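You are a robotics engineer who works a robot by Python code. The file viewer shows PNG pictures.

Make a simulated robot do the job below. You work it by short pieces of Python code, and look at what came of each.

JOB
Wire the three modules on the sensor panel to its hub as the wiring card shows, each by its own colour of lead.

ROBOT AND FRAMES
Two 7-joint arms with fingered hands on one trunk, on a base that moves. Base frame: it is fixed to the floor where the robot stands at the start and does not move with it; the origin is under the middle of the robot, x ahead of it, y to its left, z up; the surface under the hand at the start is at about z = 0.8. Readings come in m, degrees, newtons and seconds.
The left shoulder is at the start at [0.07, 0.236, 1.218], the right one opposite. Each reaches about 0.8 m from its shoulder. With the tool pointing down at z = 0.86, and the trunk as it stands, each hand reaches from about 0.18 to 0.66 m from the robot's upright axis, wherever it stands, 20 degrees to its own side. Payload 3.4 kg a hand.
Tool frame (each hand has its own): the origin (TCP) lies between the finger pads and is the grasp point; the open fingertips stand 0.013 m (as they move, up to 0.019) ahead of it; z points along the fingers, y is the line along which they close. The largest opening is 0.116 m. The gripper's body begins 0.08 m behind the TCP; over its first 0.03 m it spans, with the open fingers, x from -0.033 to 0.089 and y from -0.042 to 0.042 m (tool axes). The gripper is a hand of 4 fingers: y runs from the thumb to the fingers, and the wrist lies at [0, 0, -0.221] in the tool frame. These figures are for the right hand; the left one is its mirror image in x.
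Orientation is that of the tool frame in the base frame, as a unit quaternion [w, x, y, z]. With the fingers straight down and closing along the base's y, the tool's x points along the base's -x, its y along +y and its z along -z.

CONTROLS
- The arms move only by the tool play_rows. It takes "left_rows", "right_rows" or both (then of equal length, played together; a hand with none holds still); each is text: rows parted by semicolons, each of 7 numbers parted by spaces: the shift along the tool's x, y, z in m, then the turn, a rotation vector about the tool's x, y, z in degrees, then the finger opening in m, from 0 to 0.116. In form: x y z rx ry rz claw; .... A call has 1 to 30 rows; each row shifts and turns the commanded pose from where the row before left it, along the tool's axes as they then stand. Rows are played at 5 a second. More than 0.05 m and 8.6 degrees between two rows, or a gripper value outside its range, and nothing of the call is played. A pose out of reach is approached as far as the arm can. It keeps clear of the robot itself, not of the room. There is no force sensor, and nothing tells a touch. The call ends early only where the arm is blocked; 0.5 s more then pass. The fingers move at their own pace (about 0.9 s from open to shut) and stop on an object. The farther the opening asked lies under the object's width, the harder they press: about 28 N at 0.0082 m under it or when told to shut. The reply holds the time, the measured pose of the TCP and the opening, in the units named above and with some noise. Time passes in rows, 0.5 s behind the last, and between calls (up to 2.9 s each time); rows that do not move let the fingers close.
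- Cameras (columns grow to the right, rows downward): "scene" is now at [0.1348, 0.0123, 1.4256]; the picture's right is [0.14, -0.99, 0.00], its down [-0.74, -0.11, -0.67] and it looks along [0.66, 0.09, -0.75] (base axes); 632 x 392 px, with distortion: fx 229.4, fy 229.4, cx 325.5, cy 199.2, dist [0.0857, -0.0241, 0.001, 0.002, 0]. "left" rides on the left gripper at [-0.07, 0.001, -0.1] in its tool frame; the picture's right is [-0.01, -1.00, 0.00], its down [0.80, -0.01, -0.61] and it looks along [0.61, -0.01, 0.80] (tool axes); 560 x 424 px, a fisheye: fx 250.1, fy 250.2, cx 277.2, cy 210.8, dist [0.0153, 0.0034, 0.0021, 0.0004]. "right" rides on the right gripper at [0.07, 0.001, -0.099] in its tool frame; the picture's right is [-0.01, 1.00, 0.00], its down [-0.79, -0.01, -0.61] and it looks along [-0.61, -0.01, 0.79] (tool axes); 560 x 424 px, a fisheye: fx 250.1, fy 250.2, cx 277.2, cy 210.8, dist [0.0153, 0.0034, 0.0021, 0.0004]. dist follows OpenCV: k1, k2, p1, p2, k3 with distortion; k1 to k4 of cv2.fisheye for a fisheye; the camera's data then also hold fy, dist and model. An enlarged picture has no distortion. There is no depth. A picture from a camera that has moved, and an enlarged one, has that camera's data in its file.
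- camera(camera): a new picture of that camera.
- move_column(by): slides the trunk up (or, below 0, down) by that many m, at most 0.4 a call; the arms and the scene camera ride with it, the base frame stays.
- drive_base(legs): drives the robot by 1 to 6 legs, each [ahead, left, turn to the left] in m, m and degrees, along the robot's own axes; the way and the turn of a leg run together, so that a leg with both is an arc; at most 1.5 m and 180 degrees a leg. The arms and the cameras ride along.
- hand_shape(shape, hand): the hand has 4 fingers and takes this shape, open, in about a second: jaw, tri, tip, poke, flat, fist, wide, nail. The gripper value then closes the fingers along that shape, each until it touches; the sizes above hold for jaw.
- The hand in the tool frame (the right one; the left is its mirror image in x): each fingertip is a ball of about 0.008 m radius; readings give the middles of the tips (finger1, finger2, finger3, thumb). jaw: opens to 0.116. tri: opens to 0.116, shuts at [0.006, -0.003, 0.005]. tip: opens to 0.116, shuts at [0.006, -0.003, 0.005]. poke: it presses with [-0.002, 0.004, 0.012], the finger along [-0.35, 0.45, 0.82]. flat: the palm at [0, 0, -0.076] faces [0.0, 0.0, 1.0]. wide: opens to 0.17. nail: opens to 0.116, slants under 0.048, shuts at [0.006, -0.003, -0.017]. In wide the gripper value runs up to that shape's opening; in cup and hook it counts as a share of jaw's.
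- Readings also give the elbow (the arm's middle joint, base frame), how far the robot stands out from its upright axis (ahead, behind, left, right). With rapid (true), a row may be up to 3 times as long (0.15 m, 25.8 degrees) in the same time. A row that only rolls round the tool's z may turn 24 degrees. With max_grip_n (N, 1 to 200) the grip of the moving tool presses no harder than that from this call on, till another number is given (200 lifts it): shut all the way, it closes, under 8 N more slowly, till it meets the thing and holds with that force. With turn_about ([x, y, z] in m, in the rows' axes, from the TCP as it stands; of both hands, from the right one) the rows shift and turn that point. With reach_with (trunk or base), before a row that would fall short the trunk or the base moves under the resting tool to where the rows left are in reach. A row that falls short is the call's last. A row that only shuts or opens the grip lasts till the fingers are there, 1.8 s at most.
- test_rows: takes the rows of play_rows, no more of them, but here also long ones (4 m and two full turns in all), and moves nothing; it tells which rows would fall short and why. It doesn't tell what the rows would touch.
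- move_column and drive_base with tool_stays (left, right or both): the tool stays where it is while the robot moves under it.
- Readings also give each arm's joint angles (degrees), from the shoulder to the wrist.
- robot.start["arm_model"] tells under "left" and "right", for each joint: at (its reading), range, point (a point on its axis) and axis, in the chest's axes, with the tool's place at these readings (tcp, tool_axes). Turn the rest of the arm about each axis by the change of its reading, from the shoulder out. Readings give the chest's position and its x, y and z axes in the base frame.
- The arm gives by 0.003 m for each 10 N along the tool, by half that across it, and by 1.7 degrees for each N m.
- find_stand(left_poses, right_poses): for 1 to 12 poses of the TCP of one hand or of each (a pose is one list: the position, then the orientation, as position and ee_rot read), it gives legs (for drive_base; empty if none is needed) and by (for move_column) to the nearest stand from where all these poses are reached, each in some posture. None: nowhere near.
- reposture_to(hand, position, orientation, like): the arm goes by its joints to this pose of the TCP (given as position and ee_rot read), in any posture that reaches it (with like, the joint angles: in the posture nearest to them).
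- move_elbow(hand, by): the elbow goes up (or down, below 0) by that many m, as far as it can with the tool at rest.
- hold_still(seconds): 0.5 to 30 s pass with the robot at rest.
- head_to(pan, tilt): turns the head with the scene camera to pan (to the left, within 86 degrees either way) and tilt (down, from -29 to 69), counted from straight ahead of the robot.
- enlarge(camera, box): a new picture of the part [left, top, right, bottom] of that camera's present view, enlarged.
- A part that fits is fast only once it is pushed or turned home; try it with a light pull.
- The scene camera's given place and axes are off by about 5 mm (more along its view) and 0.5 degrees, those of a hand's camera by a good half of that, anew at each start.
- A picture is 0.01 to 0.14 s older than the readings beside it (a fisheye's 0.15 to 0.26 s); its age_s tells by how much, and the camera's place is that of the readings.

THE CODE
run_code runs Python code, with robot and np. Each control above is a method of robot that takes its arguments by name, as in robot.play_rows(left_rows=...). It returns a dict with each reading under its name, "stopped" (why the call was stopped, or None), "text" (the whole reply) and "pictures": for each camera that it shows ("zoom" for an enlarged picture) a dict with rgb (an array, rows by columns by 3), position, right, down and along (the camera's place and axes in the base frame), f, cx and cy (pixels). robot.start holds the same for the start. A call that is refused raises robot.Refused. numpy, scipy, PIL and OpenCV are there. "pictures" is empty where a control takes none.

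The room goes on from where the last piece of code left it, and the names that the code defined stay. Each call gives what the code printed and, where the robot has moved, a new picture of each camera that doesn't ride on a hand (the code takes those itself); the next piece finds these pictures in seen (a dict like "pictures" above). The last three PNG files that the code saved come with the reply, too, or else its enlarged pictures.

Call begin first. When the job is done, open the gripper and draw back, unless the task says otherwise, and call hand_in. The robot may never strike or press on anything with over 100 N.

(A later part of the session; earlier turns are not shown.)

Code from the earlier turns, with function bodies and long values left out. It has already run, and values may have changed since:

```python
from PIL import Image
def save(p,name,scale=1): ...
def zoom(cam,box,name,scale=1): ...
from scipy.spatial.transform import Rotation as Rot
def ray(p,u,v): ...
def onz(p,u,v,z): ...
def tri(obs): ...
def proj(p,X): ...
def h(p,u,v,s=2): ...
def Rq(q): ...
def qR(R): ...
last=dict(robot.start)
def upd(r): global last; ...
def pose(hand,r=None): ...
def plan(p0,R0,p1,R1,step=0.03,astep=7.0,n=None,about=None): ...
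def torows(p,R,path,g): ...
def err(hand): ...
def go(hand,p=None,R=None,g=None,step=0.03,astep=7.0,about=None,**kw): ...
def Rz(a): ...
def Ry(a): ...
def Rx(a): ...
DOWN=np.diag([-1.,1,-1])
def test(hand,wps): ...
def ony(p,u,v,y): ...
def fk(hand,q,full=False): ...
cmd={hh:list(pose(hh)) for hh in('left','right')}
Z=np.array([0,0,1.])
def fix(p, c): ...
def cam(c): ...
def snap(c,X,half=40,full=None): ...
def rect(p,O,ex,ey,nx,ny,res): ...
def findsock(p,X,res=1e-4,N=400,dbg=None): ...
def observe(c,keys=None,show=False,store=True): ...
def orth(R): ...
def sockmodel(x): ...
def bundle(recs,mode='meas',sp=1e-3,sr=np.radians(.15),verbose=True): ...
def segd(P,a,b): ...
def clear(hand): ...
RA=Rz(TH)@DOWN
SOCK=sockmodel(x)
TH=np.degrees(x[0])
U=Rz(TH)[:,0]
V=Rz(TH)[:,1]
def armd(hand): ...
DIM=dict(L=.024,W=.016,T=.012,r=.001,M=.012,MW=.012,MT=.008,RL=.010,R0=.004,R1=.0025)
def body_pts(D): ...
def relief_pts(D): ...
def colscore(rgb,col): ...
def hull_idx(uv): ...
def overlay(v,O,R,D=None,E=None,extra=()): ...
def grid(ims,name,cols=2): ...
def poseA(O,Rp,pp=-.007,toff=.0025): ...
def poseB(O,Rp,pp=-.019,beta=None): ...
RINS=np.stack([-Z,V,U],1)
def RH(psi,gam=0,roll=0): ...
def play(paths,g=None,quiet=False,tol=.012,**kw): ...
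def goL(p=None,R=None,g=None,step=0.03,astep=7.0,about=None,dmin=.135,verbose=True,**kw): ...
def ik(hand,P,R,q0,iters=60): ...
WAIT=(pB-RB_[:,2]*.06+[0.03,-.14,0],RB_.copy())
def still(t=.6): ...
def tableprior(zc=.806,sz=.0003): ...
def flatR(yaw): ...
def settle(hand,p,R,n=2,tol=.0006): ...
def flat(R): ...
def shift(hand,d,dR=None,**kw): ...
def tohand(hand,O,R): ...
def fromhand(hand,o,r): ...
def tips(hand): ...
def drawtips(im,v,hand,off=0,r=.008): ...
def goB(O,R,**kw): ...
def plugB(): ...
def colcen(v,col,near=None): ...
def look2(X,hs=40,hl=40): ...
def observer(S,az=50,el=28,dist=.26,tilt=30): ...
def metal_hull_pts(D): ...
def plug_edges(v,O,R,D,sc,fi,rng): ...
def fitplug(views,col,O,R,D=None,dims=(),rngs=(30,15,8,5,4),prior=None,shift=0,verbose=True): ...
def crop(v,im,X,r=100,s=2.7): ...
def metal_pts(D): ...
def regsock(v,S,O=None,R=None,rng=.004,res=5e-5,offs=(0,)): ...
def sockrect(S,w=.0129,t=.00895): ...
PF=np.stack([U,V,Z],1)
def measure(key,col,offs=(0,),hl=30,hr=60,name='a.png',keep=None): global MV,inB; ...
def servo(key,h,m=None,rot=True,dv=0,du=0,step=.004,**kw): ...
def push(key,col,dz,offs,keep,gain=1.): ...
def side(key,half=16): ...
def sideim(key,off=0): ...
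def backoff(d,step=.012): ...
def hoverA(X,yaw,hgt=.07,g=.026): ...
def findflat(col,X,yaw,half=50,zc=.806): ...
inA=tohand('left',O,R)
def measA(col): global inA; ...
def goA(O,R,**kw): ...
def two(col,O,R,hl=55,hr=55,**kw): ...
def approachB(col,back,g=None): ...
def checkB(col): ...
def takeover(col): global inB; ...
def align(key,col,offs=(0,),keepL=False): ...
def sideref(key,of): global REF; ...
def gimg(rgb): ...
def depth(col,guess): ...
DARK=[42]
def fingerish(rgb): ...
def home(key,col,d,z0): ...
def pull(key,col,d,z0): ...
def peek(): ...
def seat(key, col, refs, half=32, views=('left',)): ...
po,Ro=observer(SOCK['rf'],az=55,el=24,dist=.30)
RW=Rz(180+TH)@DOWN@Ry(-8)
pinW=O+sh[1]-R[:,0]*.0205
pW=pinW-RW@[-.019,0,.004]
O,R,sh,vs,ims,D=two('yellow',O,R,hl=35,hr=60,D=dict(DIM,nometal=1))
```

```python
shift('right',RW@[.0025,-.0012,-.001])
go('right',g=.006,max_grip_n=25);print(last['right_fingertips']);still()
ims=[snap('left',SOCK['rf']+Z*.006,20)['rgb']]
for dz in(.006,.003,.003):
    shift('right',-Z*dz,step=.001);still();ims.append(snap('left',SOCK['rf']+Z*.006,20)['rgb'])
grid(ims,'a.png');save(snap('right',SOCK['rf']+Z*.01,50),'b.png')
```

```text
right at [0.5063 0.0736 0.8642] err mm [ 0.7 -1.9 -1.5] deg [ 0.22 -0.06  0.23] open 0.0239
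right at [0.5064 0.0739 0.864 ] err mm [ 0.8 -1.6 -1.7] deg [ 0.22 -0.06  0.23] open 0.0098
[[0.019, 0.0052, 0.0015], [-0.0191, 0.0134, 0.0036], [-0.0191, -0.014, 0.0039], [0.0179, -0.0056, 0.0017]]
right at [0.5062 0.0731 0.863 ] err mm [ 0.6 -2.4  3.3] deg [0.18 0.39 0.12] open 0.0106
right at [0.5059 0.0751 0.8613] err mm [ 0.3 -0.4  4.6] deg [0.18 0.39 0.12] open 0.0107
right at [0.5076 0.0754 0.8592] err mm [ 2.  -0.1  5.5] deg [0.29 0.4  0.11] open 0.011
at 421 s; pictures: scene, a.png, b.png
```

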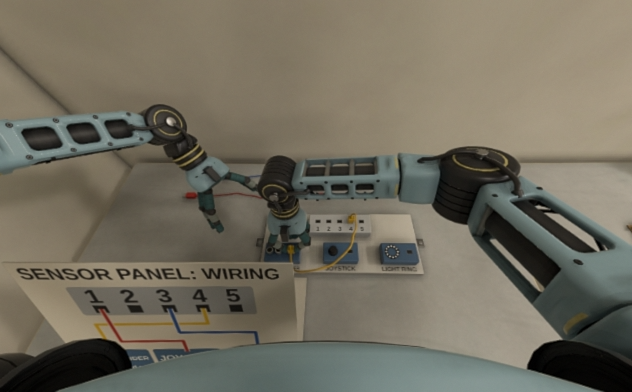

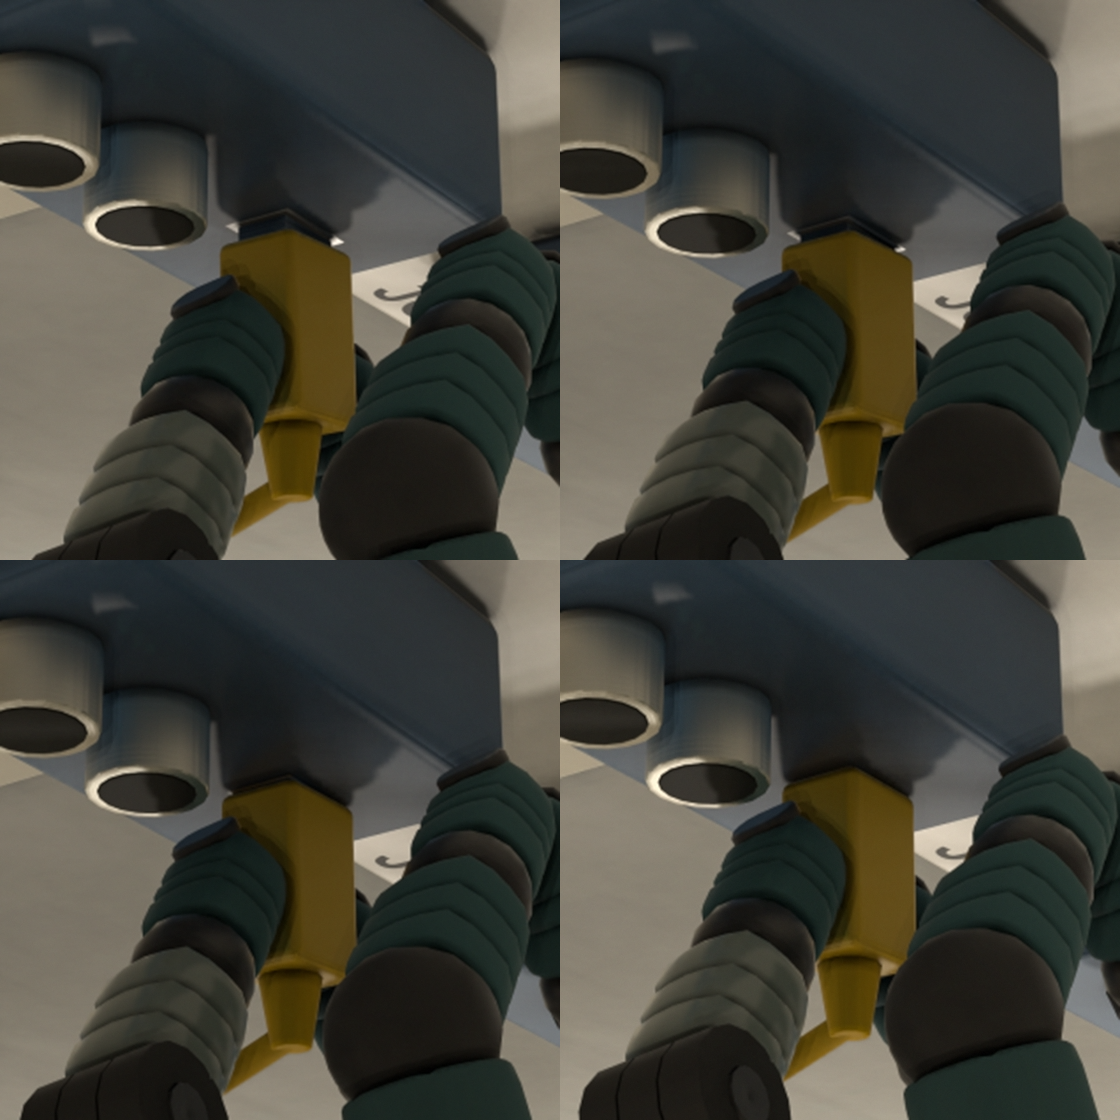

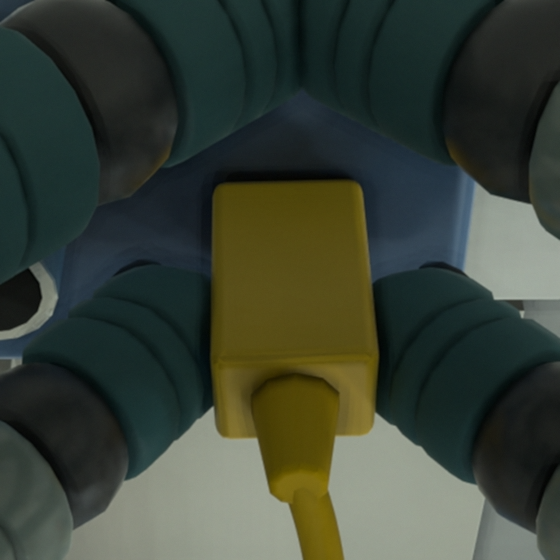

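```python
ims=[ims[-1]]
shift('right',-Z*.002,step=.001);still();ims.append(snap('left',SOCK['rf']+Z*.006,20)['rgb'])
shift('right',Z*.0095,step=.0015);still();ims.append(snap('left',SOCK['rf']+Z*.006,20)['rgb'])
shift('right',-Z*.001,quiet=True);go('right',g=.023)
def safeback(hand,d,n,lim=3.5):
    e0=err(hand)[0]
    for i in range(n):
        shift(hand,np.array(d)/n,step=.008,quiet=True);e=err(hand)[0]-e0
        if e@(np.array(d)/np.linalg.norm(d))<-lim:
            print('LAG',e.round(1),'at step',i);shift(hand,-np.array(d)/n,step=.008);raise RuntimeError('hand lags: snagged?')
    print('moved, lag',e.round(1))
safeback('right',Z*.03+U*.004,4);still();ims.append(snap('left',SOCK['rf']+Z*.006,20)['rgb'])
grid(ims,'a.png');save(cam('right'),'b.png')
```

```text
right at [0.5054 0.0753 0.8594] err mm [-0.2 -0.2  7.7] deg [0.39 0.75 0.21] open 0.0117
right at [0.5054 0.0758 0.861 ] err mm [-0.2  0.3 -0.2] deg [0.31 0.17 0.11] open 0.0112
right at [0.5077 0.074  0.8607] err mm [ 2.1 -1.5  0.5] deg [0.21 0.05 0.23] open 0.0229
moved, lag [-1.6 -2.1 -1.5]
at 430 s; pictures: scene, a.png, b.png
```

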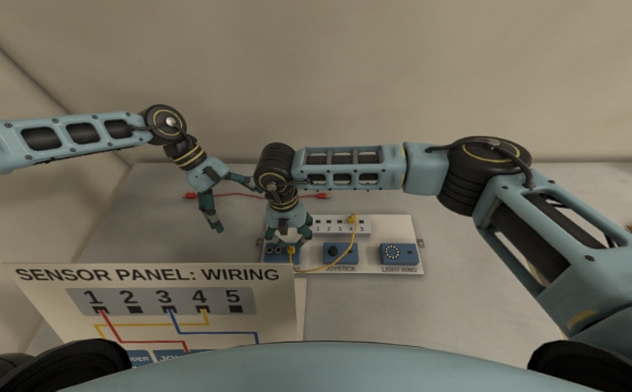

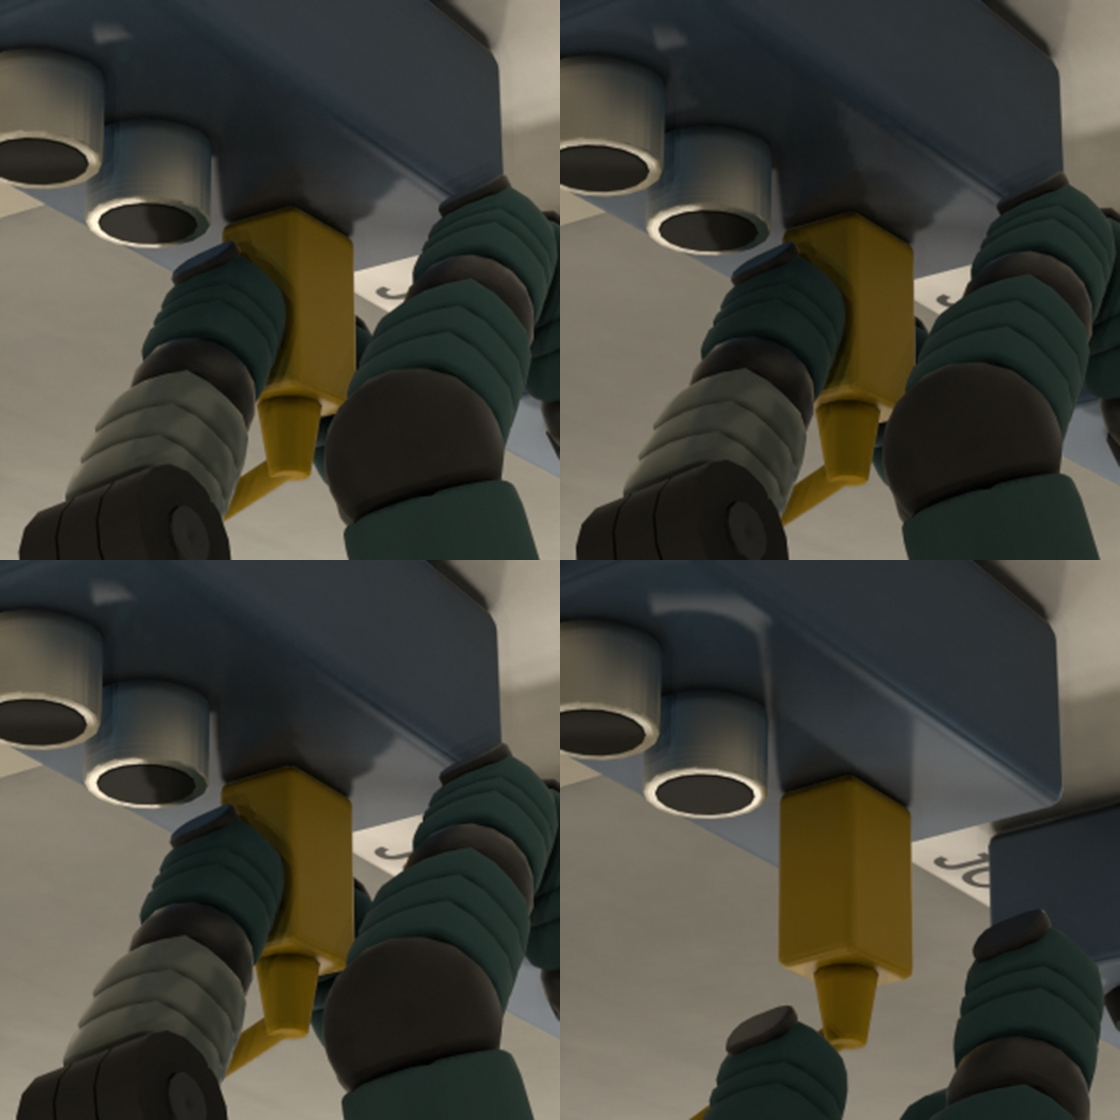

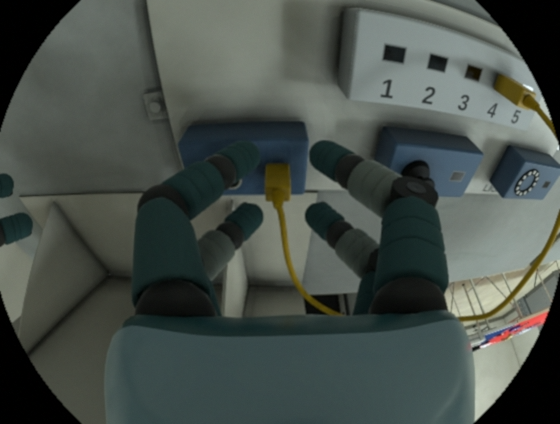

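```python
safeback('right',Z*.04+U*.04,4)
go('right',[.62,0,1.05]);go('right',*WAIT,g=.036)
goL([.66,.12,1.0],RA,dmin=.15,g=.028)
hoverA([.69,.011,.806],-85)
O,R,im=findflat('red',[.689,.022,.806],-85);Image.fromarray(im).save('a.png');save(cam('left'),'b.png',2)
```

```text
moved, lag [-1.2  1.4  0.1]
right at [ 0.6186 -0.001   1.0512] err mm [-1.4 -1.   1.2] deg [0.32 0.06 0.22] open 0.0229
right at [ 0.6819 -0.1786  1.0907] err mm [ 1.4 -2.3  0.1] deg [ 0.08 -0.31  0.12] open 0.0354
left at [0.6574 0.1202 1.0003] err mm [-2.6  0.2  0.3] deg [ 0.01 -0.11  0.42] open 0.0277
  min card dist 0.176 [109.4, 29.2, -115.3, 92.1, -73.3, 74.4, -32.8]
left at [ 0.6906 -0.0011  0.882 ] err mm [-0.4 -0.1 -1.5] deg [0.32 0.18 0.43] open 0.0259
  min card dist 0.146 [88.6, 2.8, -111.7, 63.5, -81.3, 70.2, -122.6]
fit: edges [110] res med 0.21, 90% 0.51 px 
plug [0.6911 0.0105 0.8087] yaw -82.8 tilt [ 0.0003 -0.0007]
at 448 s; pictures: scene, a.png, b.png
```

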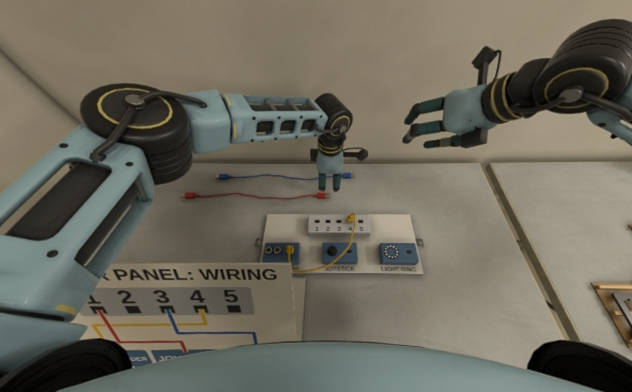

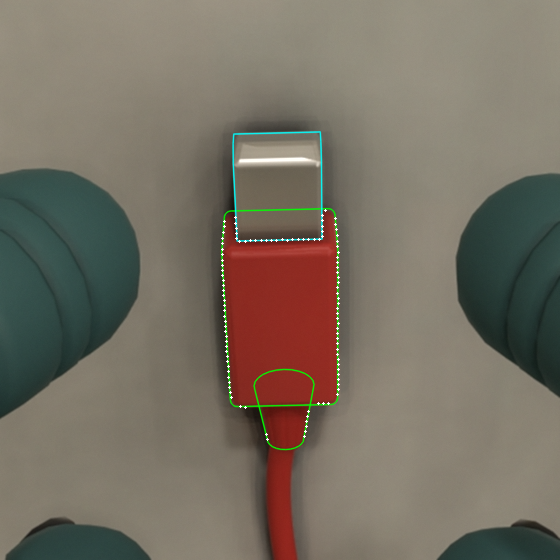

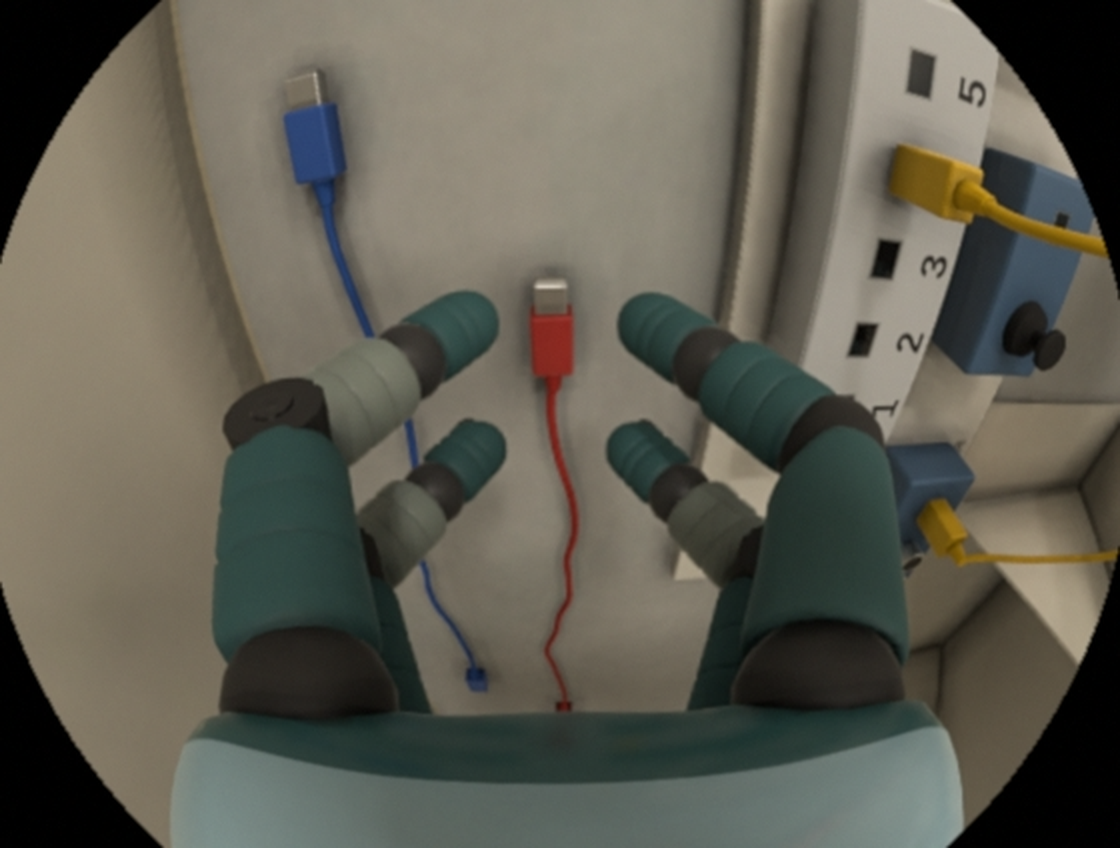

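```python
def findflat(col,X,yaw,half=50,zc=.807):
    v=snap('left',np.array(X,float),half)
    c=onz(v,*colcen(v,col),zc+.002);c[2]=zc;Rp=Rz(yaw)
    O,R,_,_,Es=fitplug([v],col,c+Rp[:,0]*.013,Rp,D=dict(DIM,nometal=1),prior=tableprior(zc,.0002),rngs=(40,30,20,10,6,4))
    print('plug',O,'yaw %.1f'%np.degrees(np.arctan2(R[1,0],R[0,0])),'tilt',R[2,:2]);return O,R,overlay(v,O,R,E=Es[0])
def pickA(col,O,R,ztcp=.8138,side=0):
    global inA
    p_,R_=poseA(O,flat(R));p_[2]=ztcp;p_=p_+R[:,1]*side
    goL(p_+Z*.018,R_,step=.012,dmin=.14);settle('left',p_+Z*.018,R_);still()
    yaw=np.degrees(np.arctan2(R[1,0],R[0,0]));O,R,im=findflat(col,O-R[:,0]*.012,yaw,half=60)
    p_,R_=poseA(O,flat(R));p_[2]=ztcp;p_=p_+R[:,1]*side
    shift('left',p_-pose('left')[0]+Z*.008,R_@pose('left')[1].T,step=.004,quiet=True);shift('left',-Z*.008,step=.004);still();print('off',(pose('left')[0]-p_)*1000)
    v0=snap('left',O-R[:,0]*.01,60)
    go('left',g=.006,max_grip_n=15);print(last['left_fingertips'])
    still();inA=tohand('left',O,R)
    shift('left',[0,0,.025],step=.008);still()
    grid([im,v0['rgb'],measA(col),cam('left')['rgb']],'a.png')
O,R,im=findflat('red',[.689,.022,.806],-83)
pickA('red',O,R);clear('left')
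```

```text
fit: edges [107] res med 0.38, 90% 0.80 px 
plug [0.691  0.0111 0.8073] yaw -82.7 tilt [-0.0036 -0.0005]
left at [0.6923 0.0002 0.8322] err mm [-0.2  1.   0.4] deg [-0.17  0.15  0.13] open 0.0259
  min card dist 0.130 [96.6, -11.4, -144.6, 56.8, -45.5, 51.0, -131.5]
left settled [-0.6  0.6 -0.1] [-0.01  0.16  0.22]
fit: edges [120] res med 0.56, 90% 0.93 px 
plug [0.691  0.011  0.8076] yaw -82.7 tilt [-0.0056 -0.0017]
left at [ 0.6914 -0.0018  0.8137] err mm [-1.   1.   0.4] deg [ 0.25 -0.07  0.26] open 0.026
off [-1.3585 -0.9948 -0.1   ]
left at [ 0.6911 -0.0021  0.8139] err mm [-1.3  0.7  0.6] deg [0.32 0.02 0.26] open 0.0066
[[-0.0189, 0.0105, 0.0045], [0.0189, 0.0147, 0.0057], [0.0193, -0.0135, 0.0063], [-0.0188, -0.0109, 0.0039]]
left at [ 0.692  -0.0019  0.8363] err mm [-0.4  0.9 -2. ] deg [0.31 0.18 0.26] open 0.0066
fit: edges [145] res med 0.22, 90% 0.53 px 
inA [ 0.0128 -0.0002  0.0076] [[-0.9999 -0.0009  0.0165]
 [-0.0009  1.     -0.0015]
 [-0.0165 -0.0015 -0.9999]]
left card dist: upper 0.142 fore 0.175 hand 0.255 elbow [0.49  0.177 1.203] q [90.9, -3.9, -126.8, 57.6, -67.1, 60.1, -125.5]
at 460 s; pictures: scene, a.png
```

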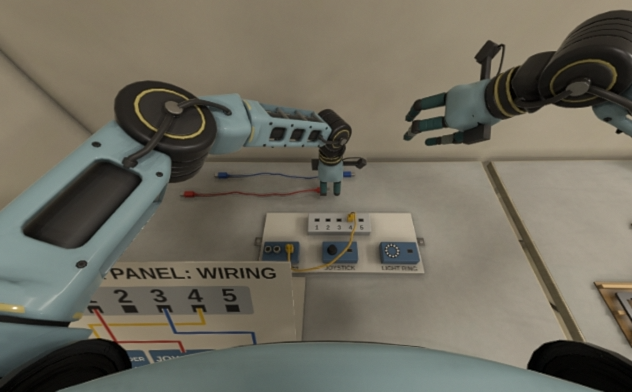

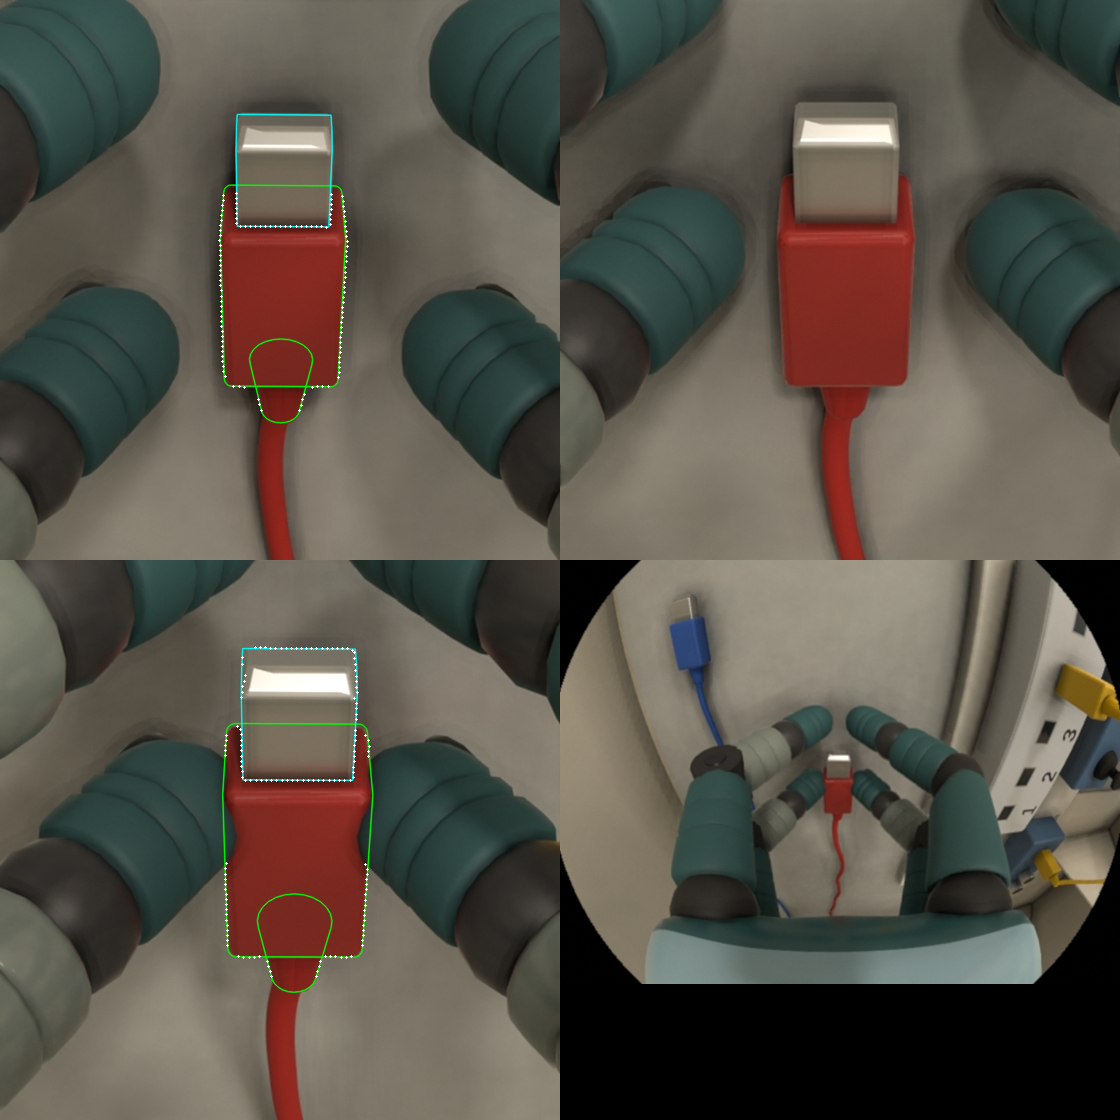

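```python
go('left',g=.002,max_grip_n=15);print(last['left_fingertips'])
goA(np.array([.69,0.0,.93]),Rz(-83),step=.02);still();ims=[cam('scene')['rgb']]
goA(np.array([.70,-.02,1.0]),Rz(0),step=.015);still();ims+=[cam('scene')['rgb']]
BETA=16
HO=(np.array([.705,0.04,1.0]),RH(25,41,25))
goA(np.array([.705,-.02,1.0]),HO[1],step=.015);still();ims+=[cam('scene')['rgb']]
goA(*HO,step=.015);still();ims+=[cam('scene')['rgb']]
if armd('left')<.16: upd(robot.move_elbow(hand='left',by=0.08))
grid(ims,'a.png');grid([measA('red'),cam('left')['rgb']],'b.png');save(cam('right'),'c.png',2)
```

```text
left at [ 0.6934 -0.0021  0.837 ] err mm [ 1.   0.7 -1.3] deg [0.31 0.18 0.26] open 0.0047
[[-0.0186, 0.0045, 0.0026], [0.0195, 0.0124, 0.0042], [0.0189, -0.0136, 0.0057], [-0.0183, -0.0057, 0.0038]]
left at [ 0.6925 -0.0134  0.9375] err mm [ 0.7 -0.6  0.1] deg [0.03 0.02 0.33] open 0.0046
  min card dist 0.172 [105.1, -3.4, -126.3, 64.9, -58.5, 66.0, -123.5]
left at [ 0.7127 -0.0192  1.0089] err mm [-0.2  0.6  1.5] deg [0.09 0.2  0.06] open 0.0046
  min card dist 0.188 [109.7, -6.0, -124.2, 55.7, -51.3, 74.9, -47.4]
left at [ 0.7129 -0.007   0.9947] err mm [0.2 1.9 0.9] deg [ 0.12 -0.2   0.18] open 0.0046
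  min card dist 0.108 [76.4, 34.7, -97.7, 75.7, -15.4, 44.6, -53.5]
left at [0.7122 0.0546 0.9944] err mm [-0.5  3.5  0.6] deg [ 0.1  -0.27 -0.09] open 0.0046
  min card dist 0.151 [95.6, 34.7, -128.3, 74.0, 17.1, 52.9, -73.2]
fit: edges [120] res med 0.25, 90% 0.65 px 
inA [0.0115 0.0007 0.0069] [[-0.9941 -0.0147  0.1076]
 [-0.0157  0.9998 -0.0079]
 [-0.1074 -0.0095 -0.9942]]
at 480 s; pictures: scene, a.png, b.png, c.png
```

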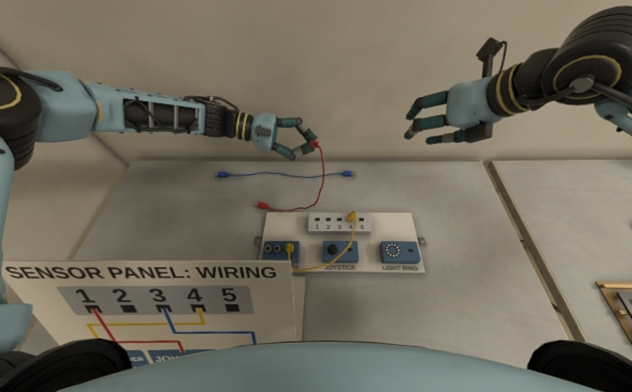

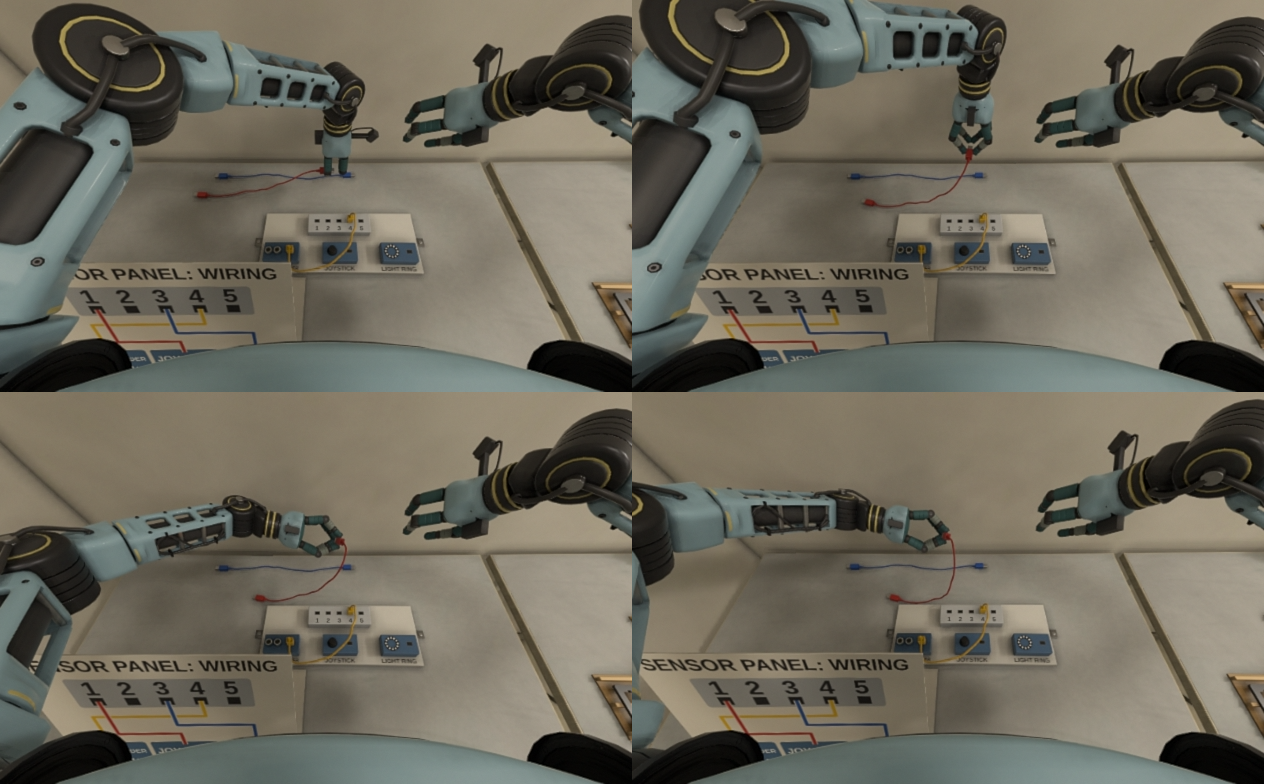

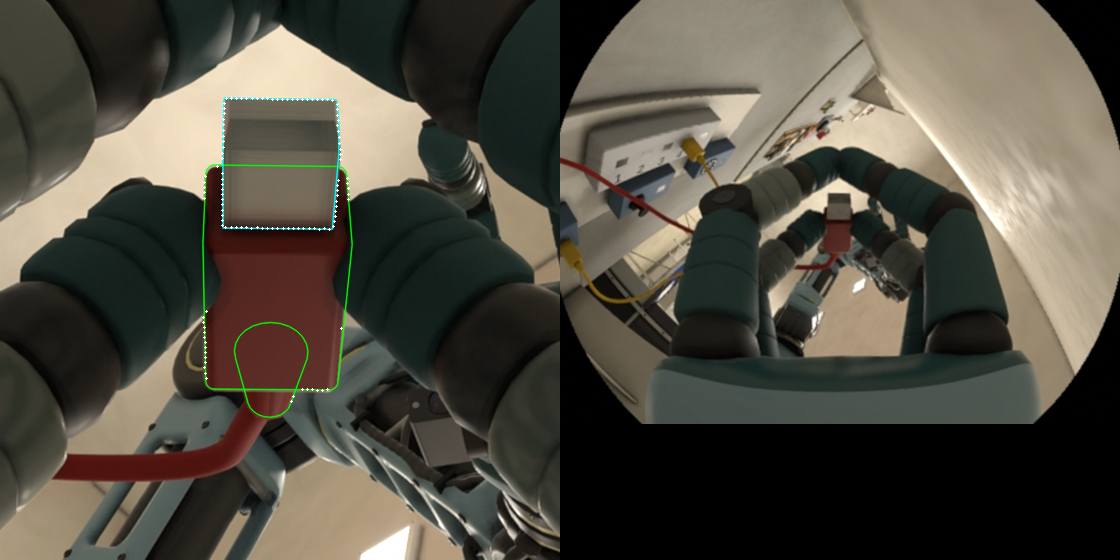

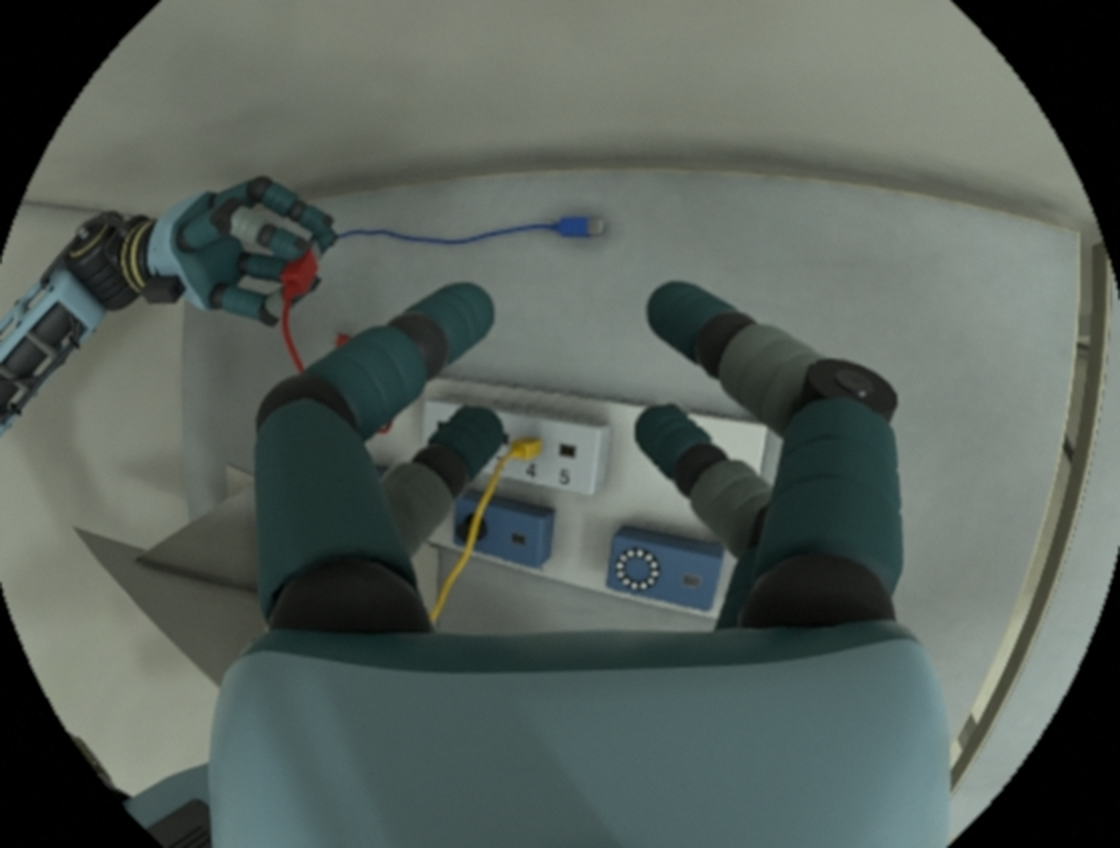

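```python
O,R=fromhand('left',*inA);pB,RB_=poseB(O,R)
go('right',pB-RB_[:,2]*.07+[0,0,.02],RB_,g=.036,step=.02);still();clear('right')
ims=approachB('red',.025)
ims=checkB('red');grid(ims,'a.png');save(cam('right'),'b.png',2)
```

```text
right at [0.6428 0.0039 1.0788] err mm [ 1.9 -1.7 -1.2] deg [ 0.13 -0.28 -0.  ] open 0.0354
right card dist: upper 0.364 fore 0.262 hand 0.227 elbow [ 0.529 -0.389  1.176] q [78.6, 35.3, -71.9, 123.6, -121.9, 79.3, -2.3]
fit: edges [126, 34] res med 0.20, 90% 0.65 px shift [[0.0, 0.7, -0.3], [-0.0, -0.7, 0.3]]
pinch pt in B [0.0075 0.0056 0.0898]
right at [0.6608 0.0275 1.0247] err mm [ 0.5  0.1 -0.2] deg [ 0.35 -0.1  -0.05] open 0.0354
right settled [-0.4 -1.5 -0.1] [-0.2   0.25  0.1 ]
fit: edges [130, 58] res med 0.25, 90% 0.67 px shift [[0.6, 1.1, -1.3], [-0.6, -1.1, 1.3]]
pinch pt in B [ 0.0193 -0.0014  0.027 ]
at 486 s; pictures: scene, a.png, b.png
```

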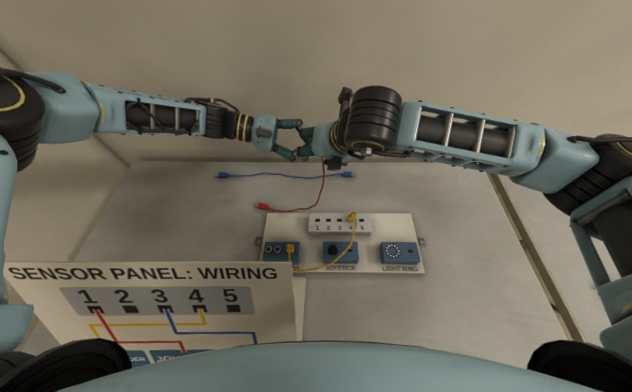

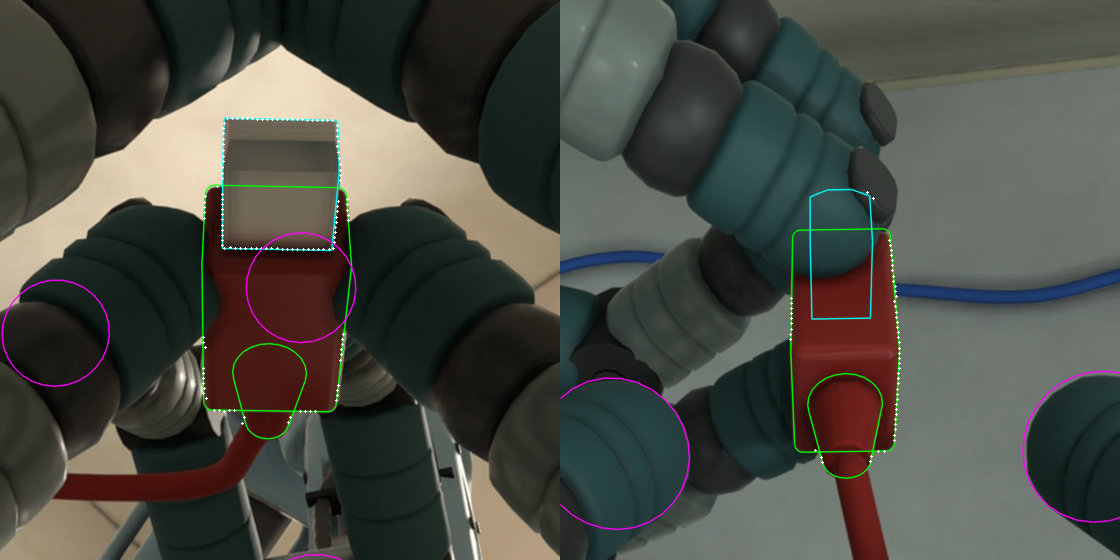

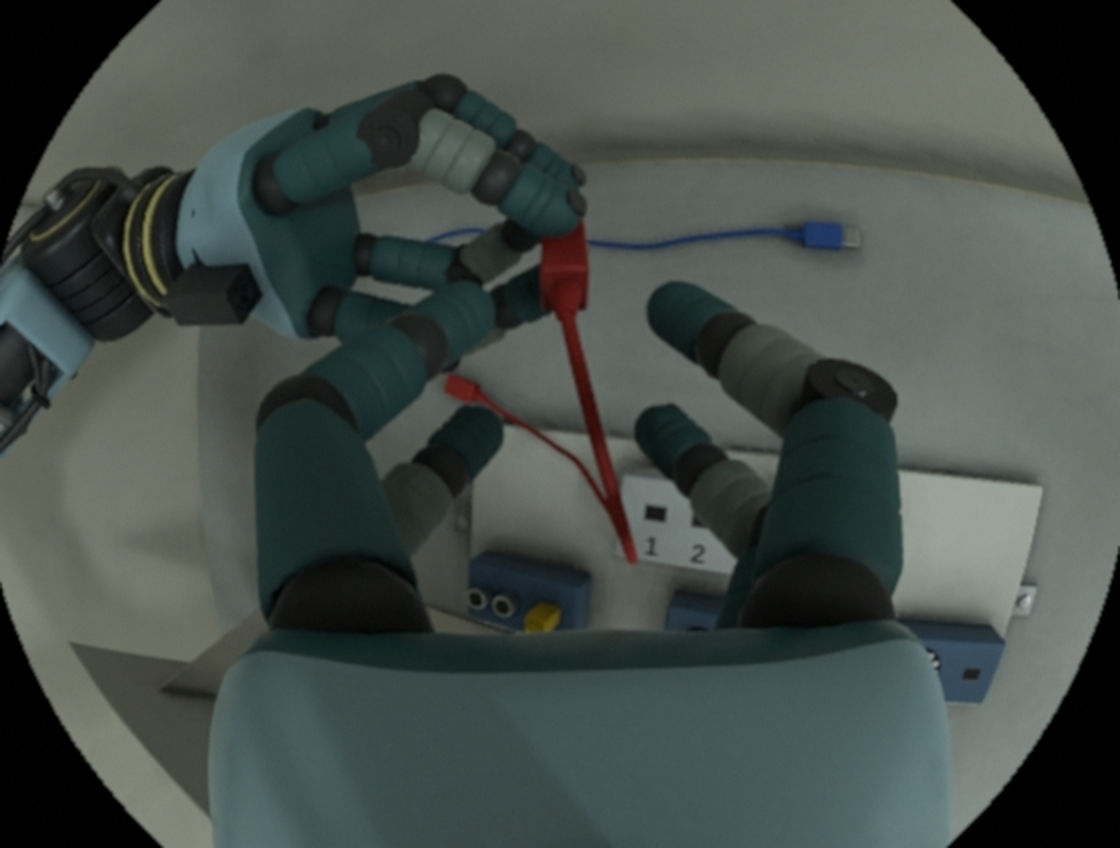

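```python
ims=approachB('red',0,g=.028)
ims=checkB('red');grid(ims,'a.png');save(cam('right'),'b.png',2);print(last['left_fingertips'],last['right_fingertips'])
```

```text
fit: edges [130, 58] res med 0.24, 90% 0.67 px shift [[0.6, 1.1, -1.2], [-0.6, -1.1, 1.2]]
pinch pt in B [ 0.0192 -0.0014  0.027 ]
right at [0.6727 0.0325 1.0068] err mm [ 0.1 -4.6  0.3] deg [ 0.18  0.01 -0.03] open 0.0271
right settled [-0.2  1.   0.1] [ 0.1  -0.15  0.05]
fit: edges [113, 74] res med 0.26, 90% 0.63 px shift [[-0.1, 0.9, -0.5], [0.1, -0.9, 0.5]]
pinch pt in B [0.0198 0.0023 0.0055]
[[-0.0186, 0.0045, 0.0026], [0.0195, 0.0124, 0.0042], [0.0189, -0.0136, 0.0057], [-0.0183, -0.0057, 0.0038]] [[0.0198, 0.0225, 0.0041], [-0.019, 0.0227, 0.005], [-0.0196, -0.0217, 0.0047], [0.0186, -0.0219, 0.0054]]
at 489 s; pictures: scene, a.png, b.png
```

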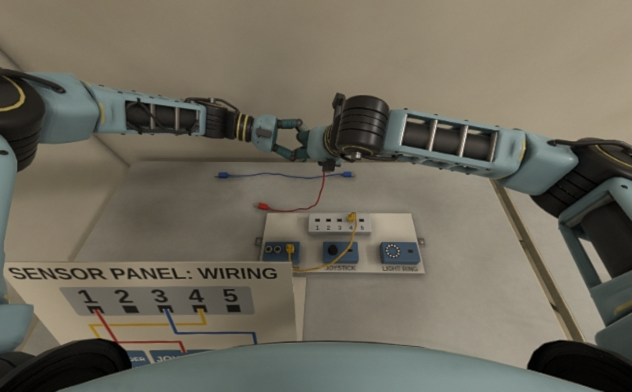

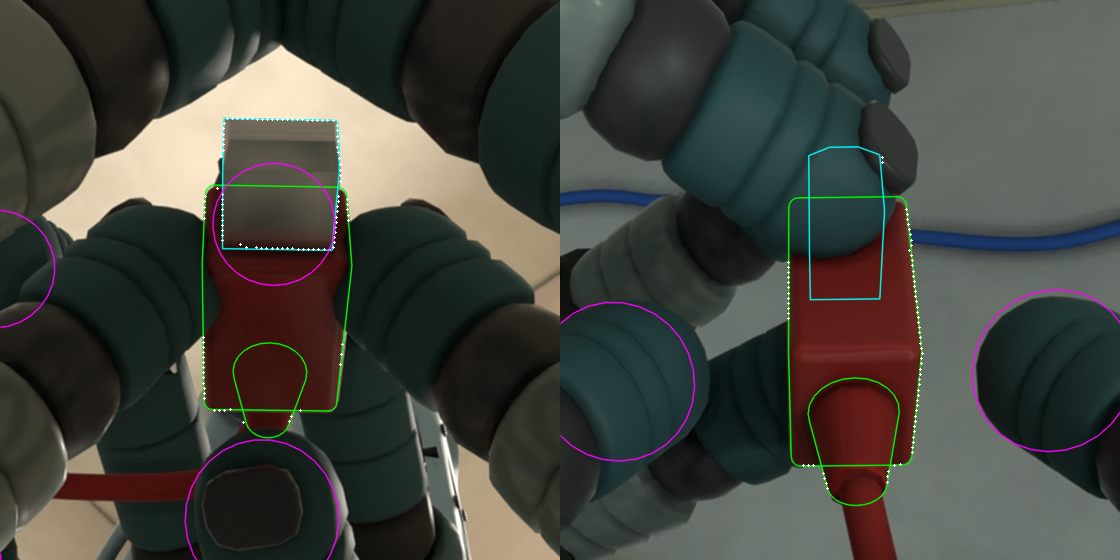

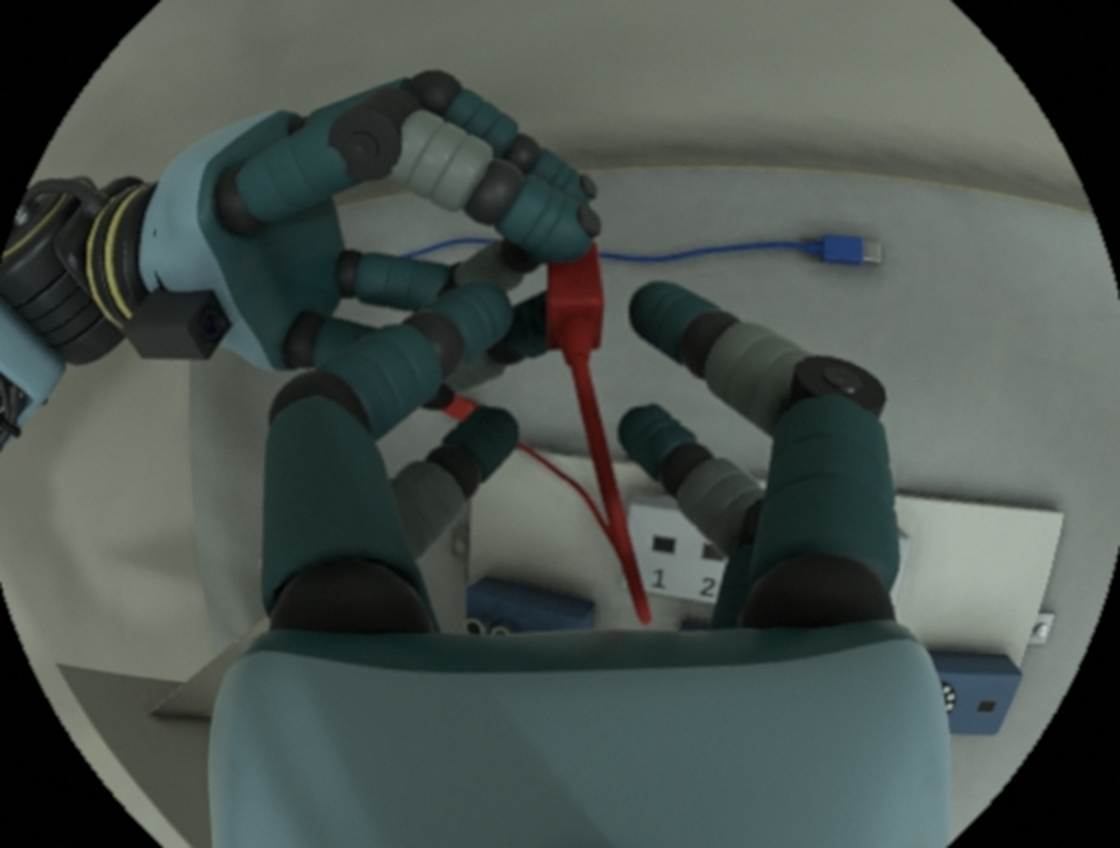

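```python
shift('right',pose('right')[1]@[.0005,.0014,.001])
takeover('red')
```

```text
right at [0.6732 0.0362 1.0042] err mm [-0.6 -3.1 -0.7] deg [ 0.21 -0.23 -0.14] open 0.0273
right at [0.6733 0.0365 1.0038] err mm [-0.5 -2.8 -1.1] deg [ 0.17 -0.04  0.01] open 0.0088
[[0.0195, 0.0123, 0.0039], [-0.0189, 0.0063, 0.0019], [-0.019, -0.0032, 0.0021], [0.0187, -0.0108, 0.0043]]
fit: edges [102, 47] res med 0.18, 90% 0.69 px shift [[0.3, 0.5, -1.2], [-0.3, -0.5, 1.2]]
left at [0.7124 0.0536 0.9936] err mm [-0.3  2.5 -0.2] deg [ 0.06 -0.18  0.03] open 0.0299
left at [0.7079 0.0867 1.005 ] err mm [-0.5  2.6  0.5] deg [ 0.06 -0.18  0.03] open 0.03
  min card dist 0.171 [102.9, 33.8, -140.8, 74.2, 27.5, 58.5, -79.3]
fit: edges [130, 111] res med 0.30, 90% 0.71 px shift [[0.2, 0.1, -0.4], [-0.2, -0.1, 0.4]]
in B [0.02   0.0005 0.0019] [[ 0.2784 -0.9605 -0.0024]
 [-0.0342 -0.0074 -0.9994]
 [ 0.9599  0.2783 -0.0349]]
at 495 s; pictures: scene, a.png, b.png
```

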